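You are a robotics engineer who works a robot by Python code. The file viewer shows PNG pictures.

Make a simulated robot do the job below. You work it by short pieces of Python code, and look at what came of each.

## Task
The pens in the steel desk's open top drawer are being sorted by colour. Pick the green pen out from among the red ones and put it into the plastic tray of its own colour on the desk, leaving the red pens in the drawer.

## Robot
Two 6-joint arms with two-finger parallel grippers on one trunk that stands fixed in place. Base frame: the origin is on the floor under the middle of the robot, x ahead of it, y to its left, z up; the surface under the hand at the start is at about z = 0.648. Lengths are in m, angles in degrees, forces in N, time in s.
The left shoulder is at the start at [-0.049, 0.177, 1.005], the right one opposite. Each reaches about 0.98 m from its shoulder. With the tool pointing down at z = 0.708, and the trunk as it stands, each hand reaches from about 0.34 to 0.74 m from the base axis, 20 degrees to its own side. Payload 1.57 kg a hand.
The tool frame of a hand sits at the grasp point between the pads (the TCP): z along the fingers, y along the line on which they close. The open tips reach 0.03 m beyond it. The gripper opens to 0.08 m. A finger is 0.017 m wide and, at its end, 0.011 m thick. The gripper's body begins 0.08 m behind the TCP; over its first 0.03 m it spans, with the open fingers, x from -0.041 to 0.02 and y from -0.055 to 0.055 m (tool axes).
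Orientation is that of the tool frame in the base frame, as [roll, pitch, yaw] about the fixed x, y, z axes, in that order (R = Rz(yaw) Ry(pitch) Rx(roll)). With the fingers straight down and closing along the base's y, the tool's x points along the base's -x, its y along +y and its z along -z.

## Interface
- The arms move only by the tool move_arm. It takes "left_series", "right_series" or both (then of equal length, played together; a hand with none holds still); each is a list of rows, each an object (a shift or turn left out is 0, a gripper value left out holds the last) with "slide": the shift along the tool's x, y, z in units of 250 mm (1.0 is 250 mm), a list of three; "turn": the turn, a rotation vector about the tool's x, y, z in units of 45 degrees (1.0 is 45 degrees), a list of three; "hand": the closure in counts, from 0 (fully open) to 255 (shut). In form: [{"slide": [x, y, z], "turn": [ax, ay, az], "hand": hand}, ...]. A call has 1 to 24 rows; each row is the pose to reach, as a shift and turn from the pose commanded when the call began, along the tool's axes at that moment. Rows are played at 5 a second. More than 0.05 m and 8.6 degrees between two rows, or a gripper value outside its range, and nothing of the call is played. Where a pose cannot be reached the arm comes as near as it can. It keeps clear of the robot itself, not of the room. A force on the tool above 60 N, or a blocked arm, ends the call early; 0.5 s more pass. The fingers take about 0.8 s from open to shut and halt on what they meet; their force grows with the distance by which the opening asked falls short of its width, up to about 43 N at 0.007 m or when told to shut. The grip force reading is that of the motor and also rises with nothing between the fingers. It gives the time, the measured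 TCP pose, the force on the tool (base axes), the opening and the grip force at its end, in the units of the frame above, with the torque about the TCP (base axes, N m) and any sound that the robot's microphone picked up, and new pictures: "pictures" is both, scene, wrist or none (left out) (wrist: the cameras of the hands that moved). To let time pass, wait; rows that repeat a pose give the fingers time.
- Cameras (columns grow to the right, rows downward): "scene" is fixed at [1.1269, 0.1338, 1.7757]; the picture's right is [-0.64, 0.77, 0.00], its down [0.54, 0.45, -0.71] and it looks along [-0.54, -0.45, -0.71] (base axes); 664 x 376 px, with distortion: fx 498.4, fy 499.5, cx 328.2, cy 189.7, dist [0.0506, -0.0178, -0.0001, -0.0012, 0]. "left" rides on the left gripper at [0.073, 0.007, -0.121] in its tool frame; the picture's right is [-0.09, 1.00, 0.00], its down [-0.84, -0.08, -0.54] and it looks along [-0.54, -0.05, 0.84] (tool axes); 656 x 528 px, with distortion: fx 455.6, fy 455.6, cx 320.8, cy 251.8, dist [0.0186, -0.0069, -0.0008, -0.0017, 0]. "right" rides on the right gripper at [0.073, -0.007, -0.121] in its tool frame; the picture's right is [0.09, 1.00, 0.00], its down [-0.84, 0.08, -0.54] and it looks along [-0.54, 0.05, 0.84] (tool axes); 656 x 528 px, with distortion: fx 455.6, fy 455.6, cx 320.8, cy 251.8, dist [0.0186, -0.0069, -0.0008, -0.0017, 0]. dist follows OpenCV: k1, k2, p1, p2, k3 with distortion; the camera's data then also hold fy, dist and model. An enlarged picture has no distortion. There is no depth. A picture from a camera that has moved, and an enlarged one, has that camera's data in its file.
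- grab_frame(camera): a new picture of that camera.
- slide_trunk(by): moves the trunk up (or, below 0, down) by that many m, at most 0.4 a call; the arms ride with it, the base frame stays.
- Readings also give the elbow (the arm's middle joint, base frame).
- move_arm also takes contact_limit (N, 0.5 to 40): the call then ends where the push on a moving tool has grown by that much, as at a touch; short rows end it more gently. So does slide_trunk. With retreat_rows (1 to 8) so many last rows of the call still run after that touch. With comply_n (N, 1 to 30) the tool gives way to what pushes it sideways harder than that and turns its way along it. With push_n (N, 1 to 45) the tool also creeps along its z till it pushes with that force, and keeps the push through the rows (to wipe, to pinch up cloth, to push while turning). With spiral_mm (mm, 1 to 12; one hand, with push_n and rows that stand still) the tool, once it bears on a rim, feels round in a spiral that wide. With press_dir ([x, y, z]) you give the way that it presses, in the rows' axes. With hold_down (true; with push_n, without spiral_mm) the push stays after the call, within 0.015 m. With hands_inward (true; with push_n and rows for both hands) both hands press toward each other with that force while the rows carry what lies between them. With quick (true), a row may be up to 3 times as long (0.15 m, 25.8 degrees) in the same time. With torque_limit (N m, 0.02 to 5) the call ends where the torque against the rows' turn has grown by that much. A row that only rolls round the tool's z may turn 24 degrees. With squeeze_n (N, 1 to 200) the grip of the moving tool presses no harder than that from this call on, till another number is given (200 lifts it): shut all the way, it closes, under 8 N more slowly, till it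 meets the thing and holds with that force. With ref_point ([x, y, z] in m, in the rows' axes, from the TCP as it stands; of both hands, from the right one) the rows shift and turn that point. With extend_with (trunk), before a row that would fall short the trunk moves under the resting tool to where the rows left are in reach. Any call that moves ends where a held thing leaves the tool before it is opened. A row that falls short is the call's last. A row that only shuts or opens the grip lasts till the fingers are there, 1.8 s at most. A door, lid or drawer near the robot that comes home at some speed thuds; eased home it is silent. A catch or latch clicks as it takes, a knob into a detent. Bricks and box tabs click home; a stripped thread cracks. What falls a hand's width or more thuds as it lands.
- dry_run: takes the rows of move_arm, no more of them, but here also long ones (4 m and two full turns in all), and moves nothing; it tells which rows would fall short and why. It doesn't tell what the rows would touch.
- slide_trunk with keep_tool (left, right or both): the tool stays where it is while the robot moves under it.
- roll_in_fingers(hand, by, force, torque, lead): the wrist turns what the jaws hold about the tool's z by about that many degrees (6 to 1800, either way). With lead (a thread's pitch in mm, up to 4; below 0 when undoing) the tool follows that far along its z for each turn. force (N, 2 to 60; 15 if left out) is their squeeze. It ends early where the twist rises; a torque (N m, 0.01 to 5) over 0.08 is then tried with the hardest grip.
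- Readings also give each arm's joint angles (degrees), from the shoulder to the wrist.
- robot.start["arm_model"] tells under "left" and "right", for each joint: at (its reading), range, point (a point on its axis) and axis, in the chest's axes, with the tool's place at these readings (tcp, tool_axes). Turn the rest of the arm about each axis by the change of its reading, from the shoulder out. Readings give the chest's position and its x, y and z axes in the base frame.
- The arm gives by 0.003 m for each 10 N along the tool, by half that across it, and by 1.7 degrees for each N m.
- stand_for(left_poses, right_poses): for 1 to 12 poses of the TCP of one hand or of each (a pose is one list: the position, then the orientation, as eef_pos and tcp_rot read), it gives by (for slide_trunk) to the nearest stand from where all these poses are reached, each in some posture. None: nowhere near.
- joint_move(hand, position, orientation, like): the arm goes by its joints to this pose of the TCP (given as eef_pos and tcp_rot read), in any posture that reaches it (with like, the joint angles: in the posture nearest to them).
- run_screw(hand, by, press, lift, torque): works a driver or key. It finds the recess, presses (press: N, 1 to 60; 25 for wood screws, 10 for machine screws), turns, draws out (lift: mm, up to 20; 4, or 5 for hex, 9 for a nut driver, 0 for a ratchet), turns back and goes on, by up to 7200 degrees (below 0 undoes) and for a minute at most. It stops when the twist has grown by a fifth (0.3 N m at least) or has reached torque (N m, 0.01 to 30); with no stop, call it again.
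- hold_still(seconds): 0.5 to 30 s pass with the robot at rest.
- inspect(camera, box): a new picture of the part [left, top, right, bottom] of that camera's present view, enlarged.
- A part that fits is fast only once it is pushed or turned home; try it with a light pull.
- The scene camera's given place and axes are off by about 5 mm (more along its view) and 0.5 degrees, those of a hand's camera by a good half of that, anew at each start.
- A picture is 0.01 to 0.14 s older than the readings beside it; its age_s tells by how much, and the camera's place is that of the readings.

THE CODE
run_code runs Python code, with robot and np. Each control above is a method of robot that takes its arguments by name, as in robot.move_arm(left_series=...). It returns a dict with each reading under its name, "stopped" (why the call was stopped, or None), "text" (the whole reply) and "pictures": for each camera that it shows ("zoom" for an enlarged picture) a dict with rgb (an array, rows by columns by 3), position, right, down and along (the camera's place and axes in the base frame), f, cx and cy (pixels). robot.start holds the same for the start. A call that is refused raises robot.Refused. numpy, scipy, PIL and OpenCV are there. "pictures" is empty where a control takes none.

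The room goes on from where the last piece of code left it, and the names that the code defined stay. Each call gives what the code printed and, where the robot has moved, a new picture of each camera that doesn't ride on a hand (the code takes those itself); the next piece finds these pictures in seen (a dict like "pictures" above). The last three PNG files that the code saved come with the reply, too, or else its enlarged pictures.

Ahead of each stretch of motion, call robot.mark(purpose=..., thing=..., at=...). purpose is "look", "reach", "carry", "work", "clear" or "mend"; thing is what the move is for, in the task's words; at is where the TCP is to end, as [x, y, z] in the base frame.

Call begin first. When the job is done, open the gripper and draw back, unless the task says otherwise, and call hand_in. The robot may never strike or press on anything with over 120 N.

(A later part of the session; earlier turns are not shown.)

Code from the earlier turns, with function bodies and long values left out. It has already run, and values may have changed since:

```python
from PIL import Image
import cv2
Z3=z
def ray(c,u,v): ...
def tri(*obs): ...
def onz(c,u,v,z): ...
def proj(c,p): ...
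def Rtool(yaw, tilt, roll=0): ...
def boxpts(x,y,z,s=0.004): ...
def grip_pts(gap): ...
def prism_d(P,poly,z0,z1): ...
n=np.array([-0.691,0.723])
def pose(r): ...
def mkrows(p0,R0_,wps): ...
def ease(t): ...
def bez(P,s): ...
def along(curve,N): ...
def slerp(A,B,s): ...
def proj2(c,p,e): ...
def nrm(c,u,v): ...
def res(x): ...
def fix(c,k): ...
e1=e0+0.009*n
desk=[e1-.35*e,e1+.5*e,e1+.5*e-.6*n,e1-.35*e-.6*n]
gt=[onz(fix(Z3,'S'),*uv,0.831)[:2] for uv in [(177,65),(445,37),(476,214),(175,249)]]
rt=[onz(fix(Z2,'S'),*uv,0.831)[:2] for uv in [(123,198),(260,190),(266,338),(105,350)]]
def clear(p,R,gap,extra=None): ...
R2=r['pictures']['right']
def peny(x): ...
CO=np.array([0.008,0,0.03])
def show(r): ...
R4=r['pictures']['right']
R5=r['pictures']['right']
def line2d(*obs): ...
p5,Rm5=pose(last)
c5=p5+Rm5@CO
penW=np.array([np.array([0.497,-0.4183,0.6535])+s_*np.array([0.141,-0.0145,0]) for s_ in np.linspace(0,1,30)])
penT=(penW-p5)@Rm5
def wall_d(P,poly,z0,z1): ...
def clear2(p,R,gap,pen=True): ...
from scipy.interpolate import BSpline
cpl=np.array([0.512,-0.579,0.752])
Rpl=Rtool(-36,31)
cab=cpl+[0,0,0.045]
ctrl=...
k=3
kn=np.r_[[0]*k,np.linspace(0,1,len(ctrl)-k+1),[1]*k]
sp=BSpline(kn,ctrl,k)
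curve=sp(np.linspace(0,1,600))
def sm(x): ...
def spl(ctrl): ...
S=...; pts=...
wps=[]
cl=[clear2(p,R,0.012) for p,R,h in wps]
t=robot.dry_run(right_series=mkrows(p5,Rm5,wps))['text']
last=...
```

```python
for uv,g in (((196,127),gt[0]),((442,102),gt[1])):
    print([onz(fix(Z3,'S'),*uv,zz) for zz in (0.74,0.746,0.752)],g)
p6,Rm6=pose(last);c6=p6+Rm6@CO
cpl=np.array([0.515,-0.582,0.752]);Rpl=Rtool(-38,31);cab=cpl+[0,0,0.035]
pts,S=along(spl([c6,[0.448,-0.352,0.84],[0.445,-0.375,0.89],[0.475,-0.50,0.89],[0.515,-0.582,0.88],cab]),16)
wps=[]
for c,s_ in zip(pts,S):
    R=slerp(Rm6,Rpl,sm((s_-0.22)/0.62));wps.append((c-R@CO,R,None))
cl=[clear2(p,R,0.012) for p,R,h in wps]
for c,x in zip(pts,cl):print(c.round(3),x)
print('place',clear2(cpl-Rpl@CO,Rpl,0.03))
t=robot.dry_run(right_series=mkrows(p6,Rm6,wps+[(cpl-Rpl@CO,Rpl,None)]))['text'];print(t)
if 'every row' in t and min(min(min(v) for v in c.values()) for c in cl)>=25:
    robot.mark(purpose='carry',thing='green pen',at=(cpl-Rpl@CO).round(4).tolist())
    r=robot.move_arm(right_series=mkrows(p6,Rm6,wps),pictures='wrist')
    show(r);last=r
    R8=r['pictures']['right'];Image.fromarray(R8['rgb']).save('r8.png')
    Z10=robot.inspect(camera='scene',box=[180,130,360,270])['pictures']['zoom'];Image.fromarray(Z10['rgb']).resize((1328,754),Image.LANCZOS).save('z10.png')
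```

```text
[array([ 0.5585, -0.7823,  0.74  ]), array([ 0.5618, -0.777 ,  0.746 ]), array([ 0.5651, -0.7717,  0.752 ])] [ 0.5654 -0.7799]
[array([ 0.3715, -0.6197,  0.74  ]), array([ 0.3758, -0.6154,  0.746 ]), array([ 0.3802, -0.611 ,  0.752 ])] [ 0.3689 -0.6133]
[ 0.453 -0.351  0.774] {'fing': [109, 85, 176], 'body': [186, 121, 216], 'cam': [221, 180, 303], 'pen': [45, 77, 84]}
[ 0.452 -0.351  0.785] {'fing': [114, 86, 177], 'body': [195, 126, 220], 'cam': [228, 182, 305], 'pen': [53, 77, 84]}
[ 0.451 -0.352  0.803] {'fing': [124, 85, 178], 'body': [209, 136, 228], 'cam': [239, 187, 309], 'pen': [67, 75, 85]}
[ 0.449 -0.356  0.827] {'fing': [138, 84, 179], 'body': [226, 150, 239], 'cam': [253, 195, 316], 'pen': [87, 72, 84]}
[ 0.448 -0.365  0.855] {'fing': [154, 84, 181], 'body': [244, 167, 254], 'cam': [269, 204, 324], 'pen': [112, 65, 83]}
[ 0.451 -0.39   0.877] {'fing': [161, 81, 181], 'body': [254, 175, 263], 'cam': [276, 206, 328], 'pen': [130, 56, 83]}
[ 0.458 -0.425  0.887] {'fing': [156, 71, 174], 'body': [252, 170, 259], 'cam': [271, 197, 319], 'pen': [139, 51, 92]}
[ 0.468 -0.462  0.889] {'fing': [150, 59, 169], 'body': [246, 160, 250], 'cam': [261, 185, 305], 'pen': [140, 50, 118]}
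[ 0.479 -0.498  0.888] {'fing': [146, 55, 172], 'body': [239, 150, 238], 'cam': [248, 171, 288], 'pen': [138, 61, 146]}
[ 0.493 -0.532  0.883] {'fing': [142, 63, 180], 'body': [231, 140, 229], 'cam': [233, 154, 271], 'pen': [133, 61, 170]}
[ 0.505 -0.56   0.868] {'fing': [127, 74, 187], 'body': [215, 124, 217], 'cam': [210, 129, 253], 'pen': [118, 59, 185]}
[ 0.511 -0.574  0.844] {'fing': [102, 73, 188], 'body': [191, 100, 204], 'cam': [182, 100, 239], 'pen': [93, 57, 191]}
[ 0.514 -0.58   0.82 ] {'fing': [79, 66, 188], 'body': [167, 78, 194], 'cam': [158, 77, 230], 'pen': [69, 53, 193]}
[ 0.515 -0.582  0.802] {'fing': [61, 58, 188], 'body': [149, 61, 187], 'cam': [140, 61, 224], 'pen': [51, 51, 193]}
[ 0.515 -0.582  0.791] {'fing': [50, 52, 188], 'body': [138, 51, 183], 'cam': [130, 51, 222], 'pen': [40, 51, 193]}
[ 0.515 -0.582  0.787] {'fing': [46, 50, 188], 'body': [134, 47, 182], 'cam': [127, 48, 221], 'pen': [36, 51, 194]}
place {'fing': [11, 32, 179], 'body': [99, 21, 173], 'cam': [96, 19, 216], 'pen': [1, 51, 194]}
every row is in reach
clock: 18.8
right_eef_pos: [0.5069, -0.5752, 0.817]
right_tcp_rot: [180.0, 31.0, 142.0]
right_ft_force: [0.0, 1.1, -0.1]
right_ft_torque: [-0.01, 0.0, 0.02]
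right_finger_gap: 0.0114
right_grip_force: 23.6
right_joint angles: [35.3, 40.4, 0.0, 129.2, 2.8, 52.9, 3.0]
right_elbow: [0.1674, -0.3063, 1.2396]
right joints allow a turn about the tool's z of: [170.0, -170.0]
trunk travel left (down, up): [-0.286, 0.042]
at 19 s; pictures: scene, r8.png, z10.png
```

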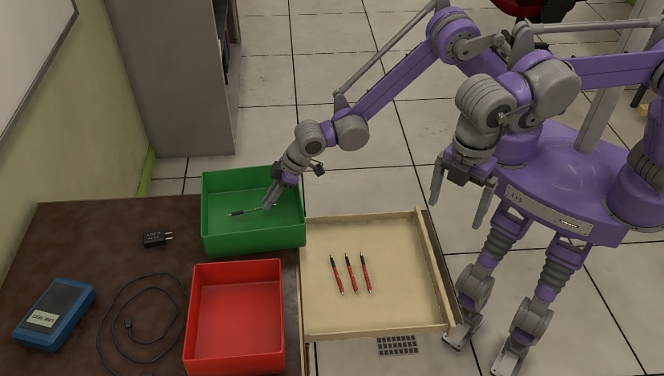

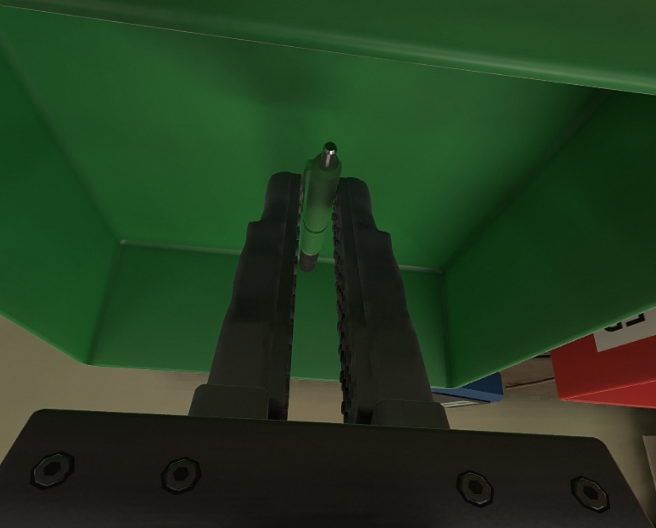

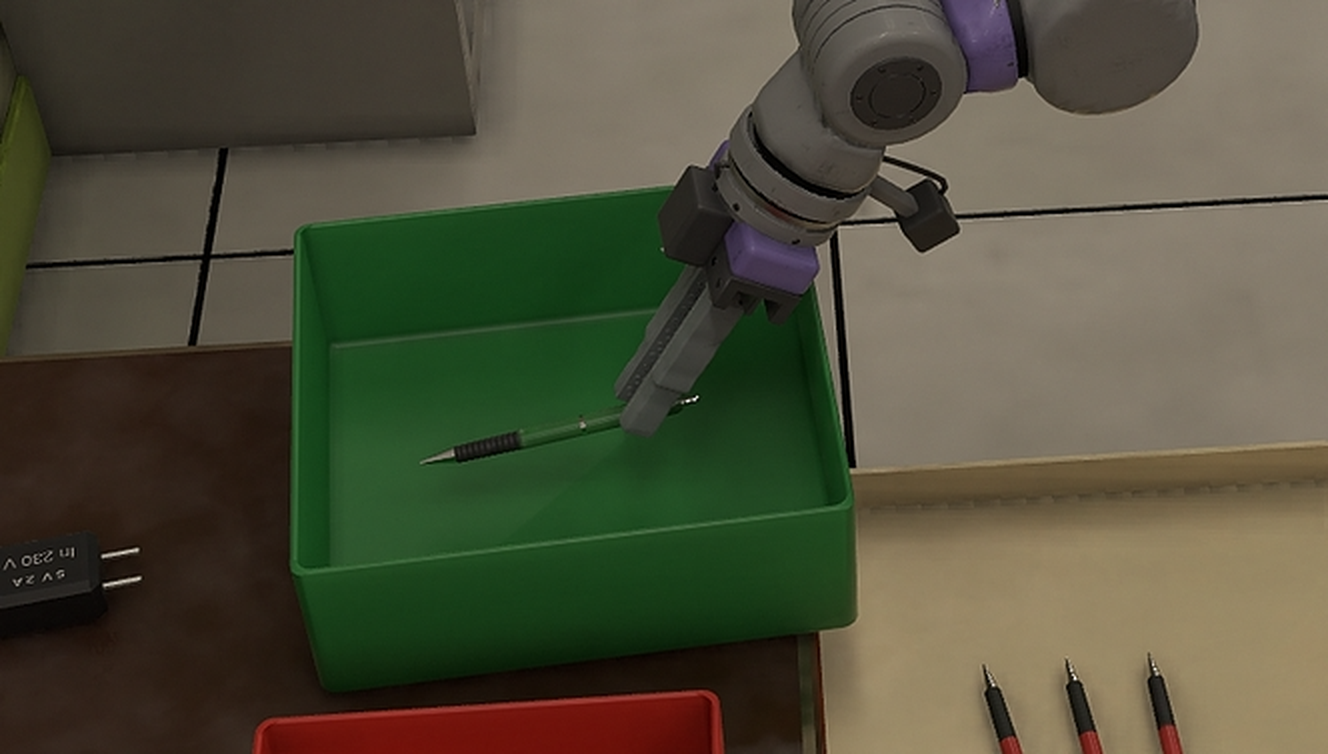

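```python
print('floor corner',tri((fix(R8,'R'),122,243),(fix(Z10,'S'),165.5,173)))
p7,Rm7=pose(last)
cpl=np.array([0.514,-0.581,0.746]);Rpl=Rtool(-38,32);ppl=cpl-Rpl@CO
print(clear2(ppl,Rpl,0.03))
wps=[(p7+(ppl-p7)*s_,slerp(Rm7,Rpl,s_),None) for s_ in (0.11,0.23,0.35,0.47,0.59,0.71,0.82,0.91,0.97,1.0)]
robot.mark(purpose='carry',thing='green pen',at=ppl.round(4).tolist())
r=robot.move_arm(right_series=mkrows(p7,Rm7,wps),contact_limit=2.5,pictures='wrist')
show(r);last=r;p8,Rm8=pose(r);print(p8+Rm8@CO)
Image.fromarray(r['pictures']['right']['rgb']).save('r9.png')
Z11=robot.inspect(camera='scene',box=[180,130,360,270])['pictures']['zoom'];Image.fromarray(Z11['rgb']).resize((1328,754),Image.LANCZOS).save('z11.png')
```

```text
floor corner (array([ 0.5618, -0.7773,  0.7447]), [0.0007, 0.0007])
{'fing': [5, 26, 179], 'body': [92, 15, 173], 'cam': [90, 19, 217], 'pen': [-3, 52, 193]}
clock: 21.2
right_eef_pos: [0.5084, -0.5762, 0.7752]
right_tcp_rot: [-179.8, 32.2, 142.4]
right_ft_force: [0.6, 0.7, 1.3]
right_ft_torque: [-0.09, -0.11, 0.05]
right_finger_gap: 0.0114
right_grip_force: 24.0
right_joint angles: [35.1, 45.5, 0.0, 134.8, 2.4, 51.7, 3.3]
right_elbow: [0.1797, -0.3168, 1.2168]
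right joints allow a turn about the tool's z of: [170.0, -170.0]
trunk travel left (down, up): [-0.286, 0.042]
[ 0.51563836 -0.58190646  0.74555135]
at 21 s; pictures: scene, r9.png, z11.png
```

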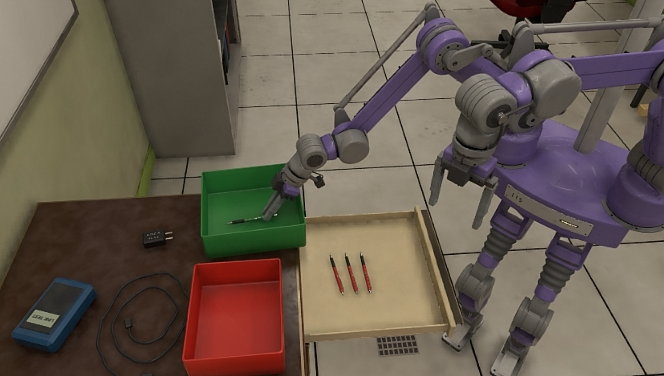

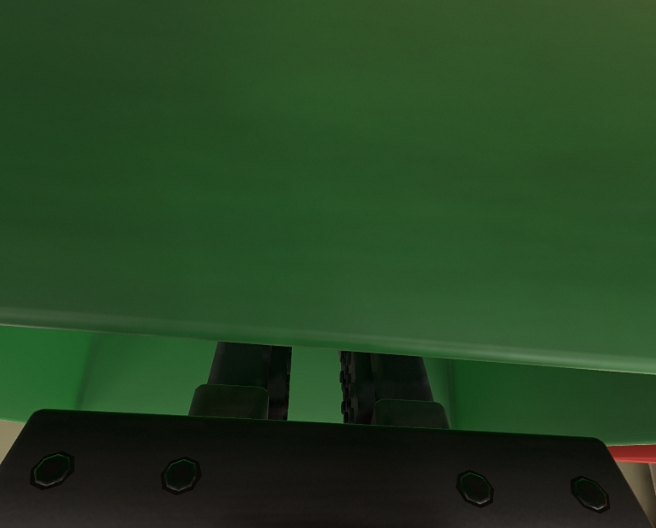

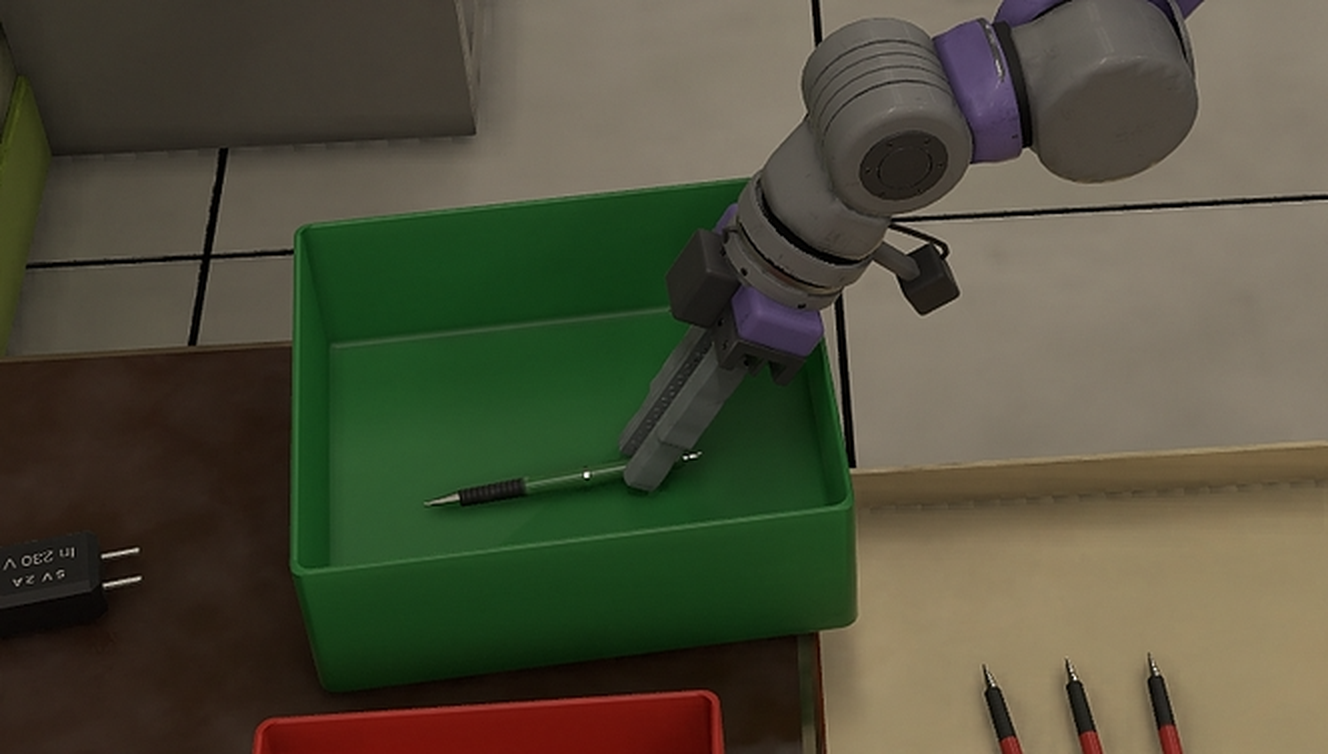

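```python
pend=p8+[-0.06,0.05,0.19]
pts,S=along([bez([p8,p8+[0,0,0.14],pend],s_) for s_ in np.linspace(0,1,100)],9)
wps=[(p8,Rm8,130)]+[(p,Rm8,130*(1-sm((s_-0.05)/0.6))) for p,s_ in zip(pts,S)]
print([min(min(v[1:]) for v in clear2(p,R,0.08*(1-h/255),False).values()) for p,R,h in wps])
robot.mark(purpose='clear',thing='green pen',at=pend.round(4).tolist())
r=robot.move_arm(right_series=mkrows(p8,Rm8,wps),pictures='wrist')
show(r);last=r
Image.fromarray(r['pictures']['right']['rgb']).save('r10.png')
Z12=robot.inspect(camera='scene',box=[170,140,480,376])['pictures']['zoom'];Image.fromarray(Z12['rgb']).save('z12.png')
```

```text
[15, 19, 31, 52, 64, 71, 81, 92, 100, 103]
clock: 24.0
right_eef_pos: [0.4499, -0.5254, 0.9654]
right_tcp_rot: [-179.8, 32.1, 142.4]
right_ft_force: [-0.8, 0.3, -0.1]
right_ft_torque: [0.02, 0.02, -0.01]
right_finger_gap: 0.0786
right_grip_force: 0.0
right_joint angles: [35.9, 14.4, 0.0, 115.0, 3.0, 51.8, 2.2]
right_elbow: [0.0646, -0.2265, 1.3259]
right joints allow a turn about the tool's z of: [170.0, -170.0]
trunk travel left (down, up): [-0.286, 0.042]
at 24 s; pictures: scene, r10.png, z12.png
```

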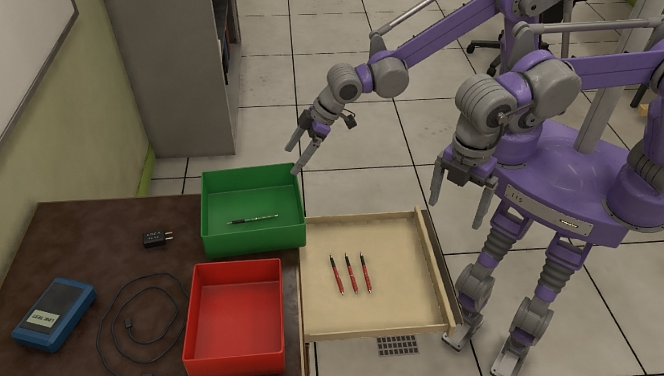

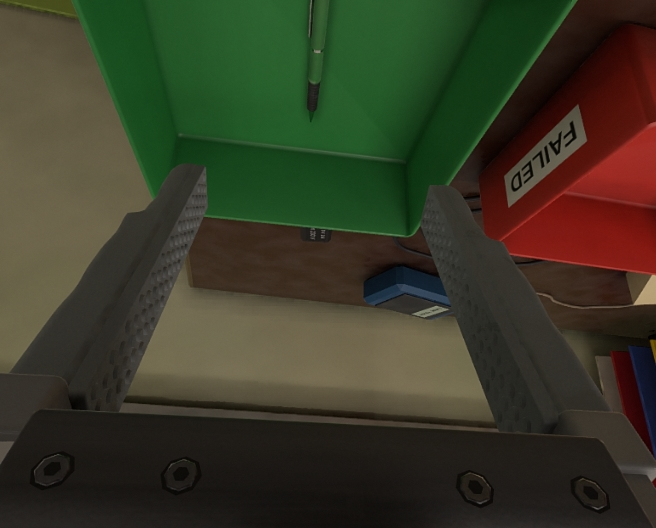

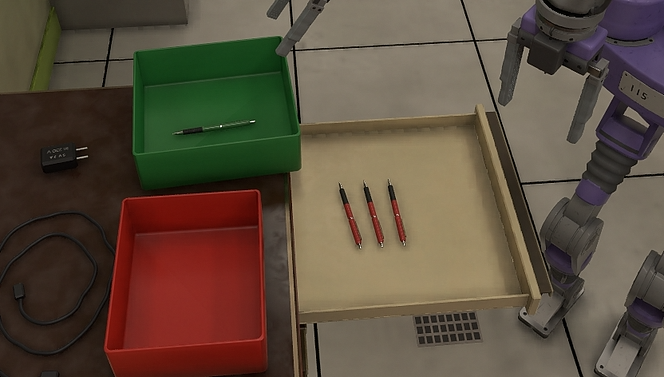

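Request:
hand_in()

```text
Handed in.
```

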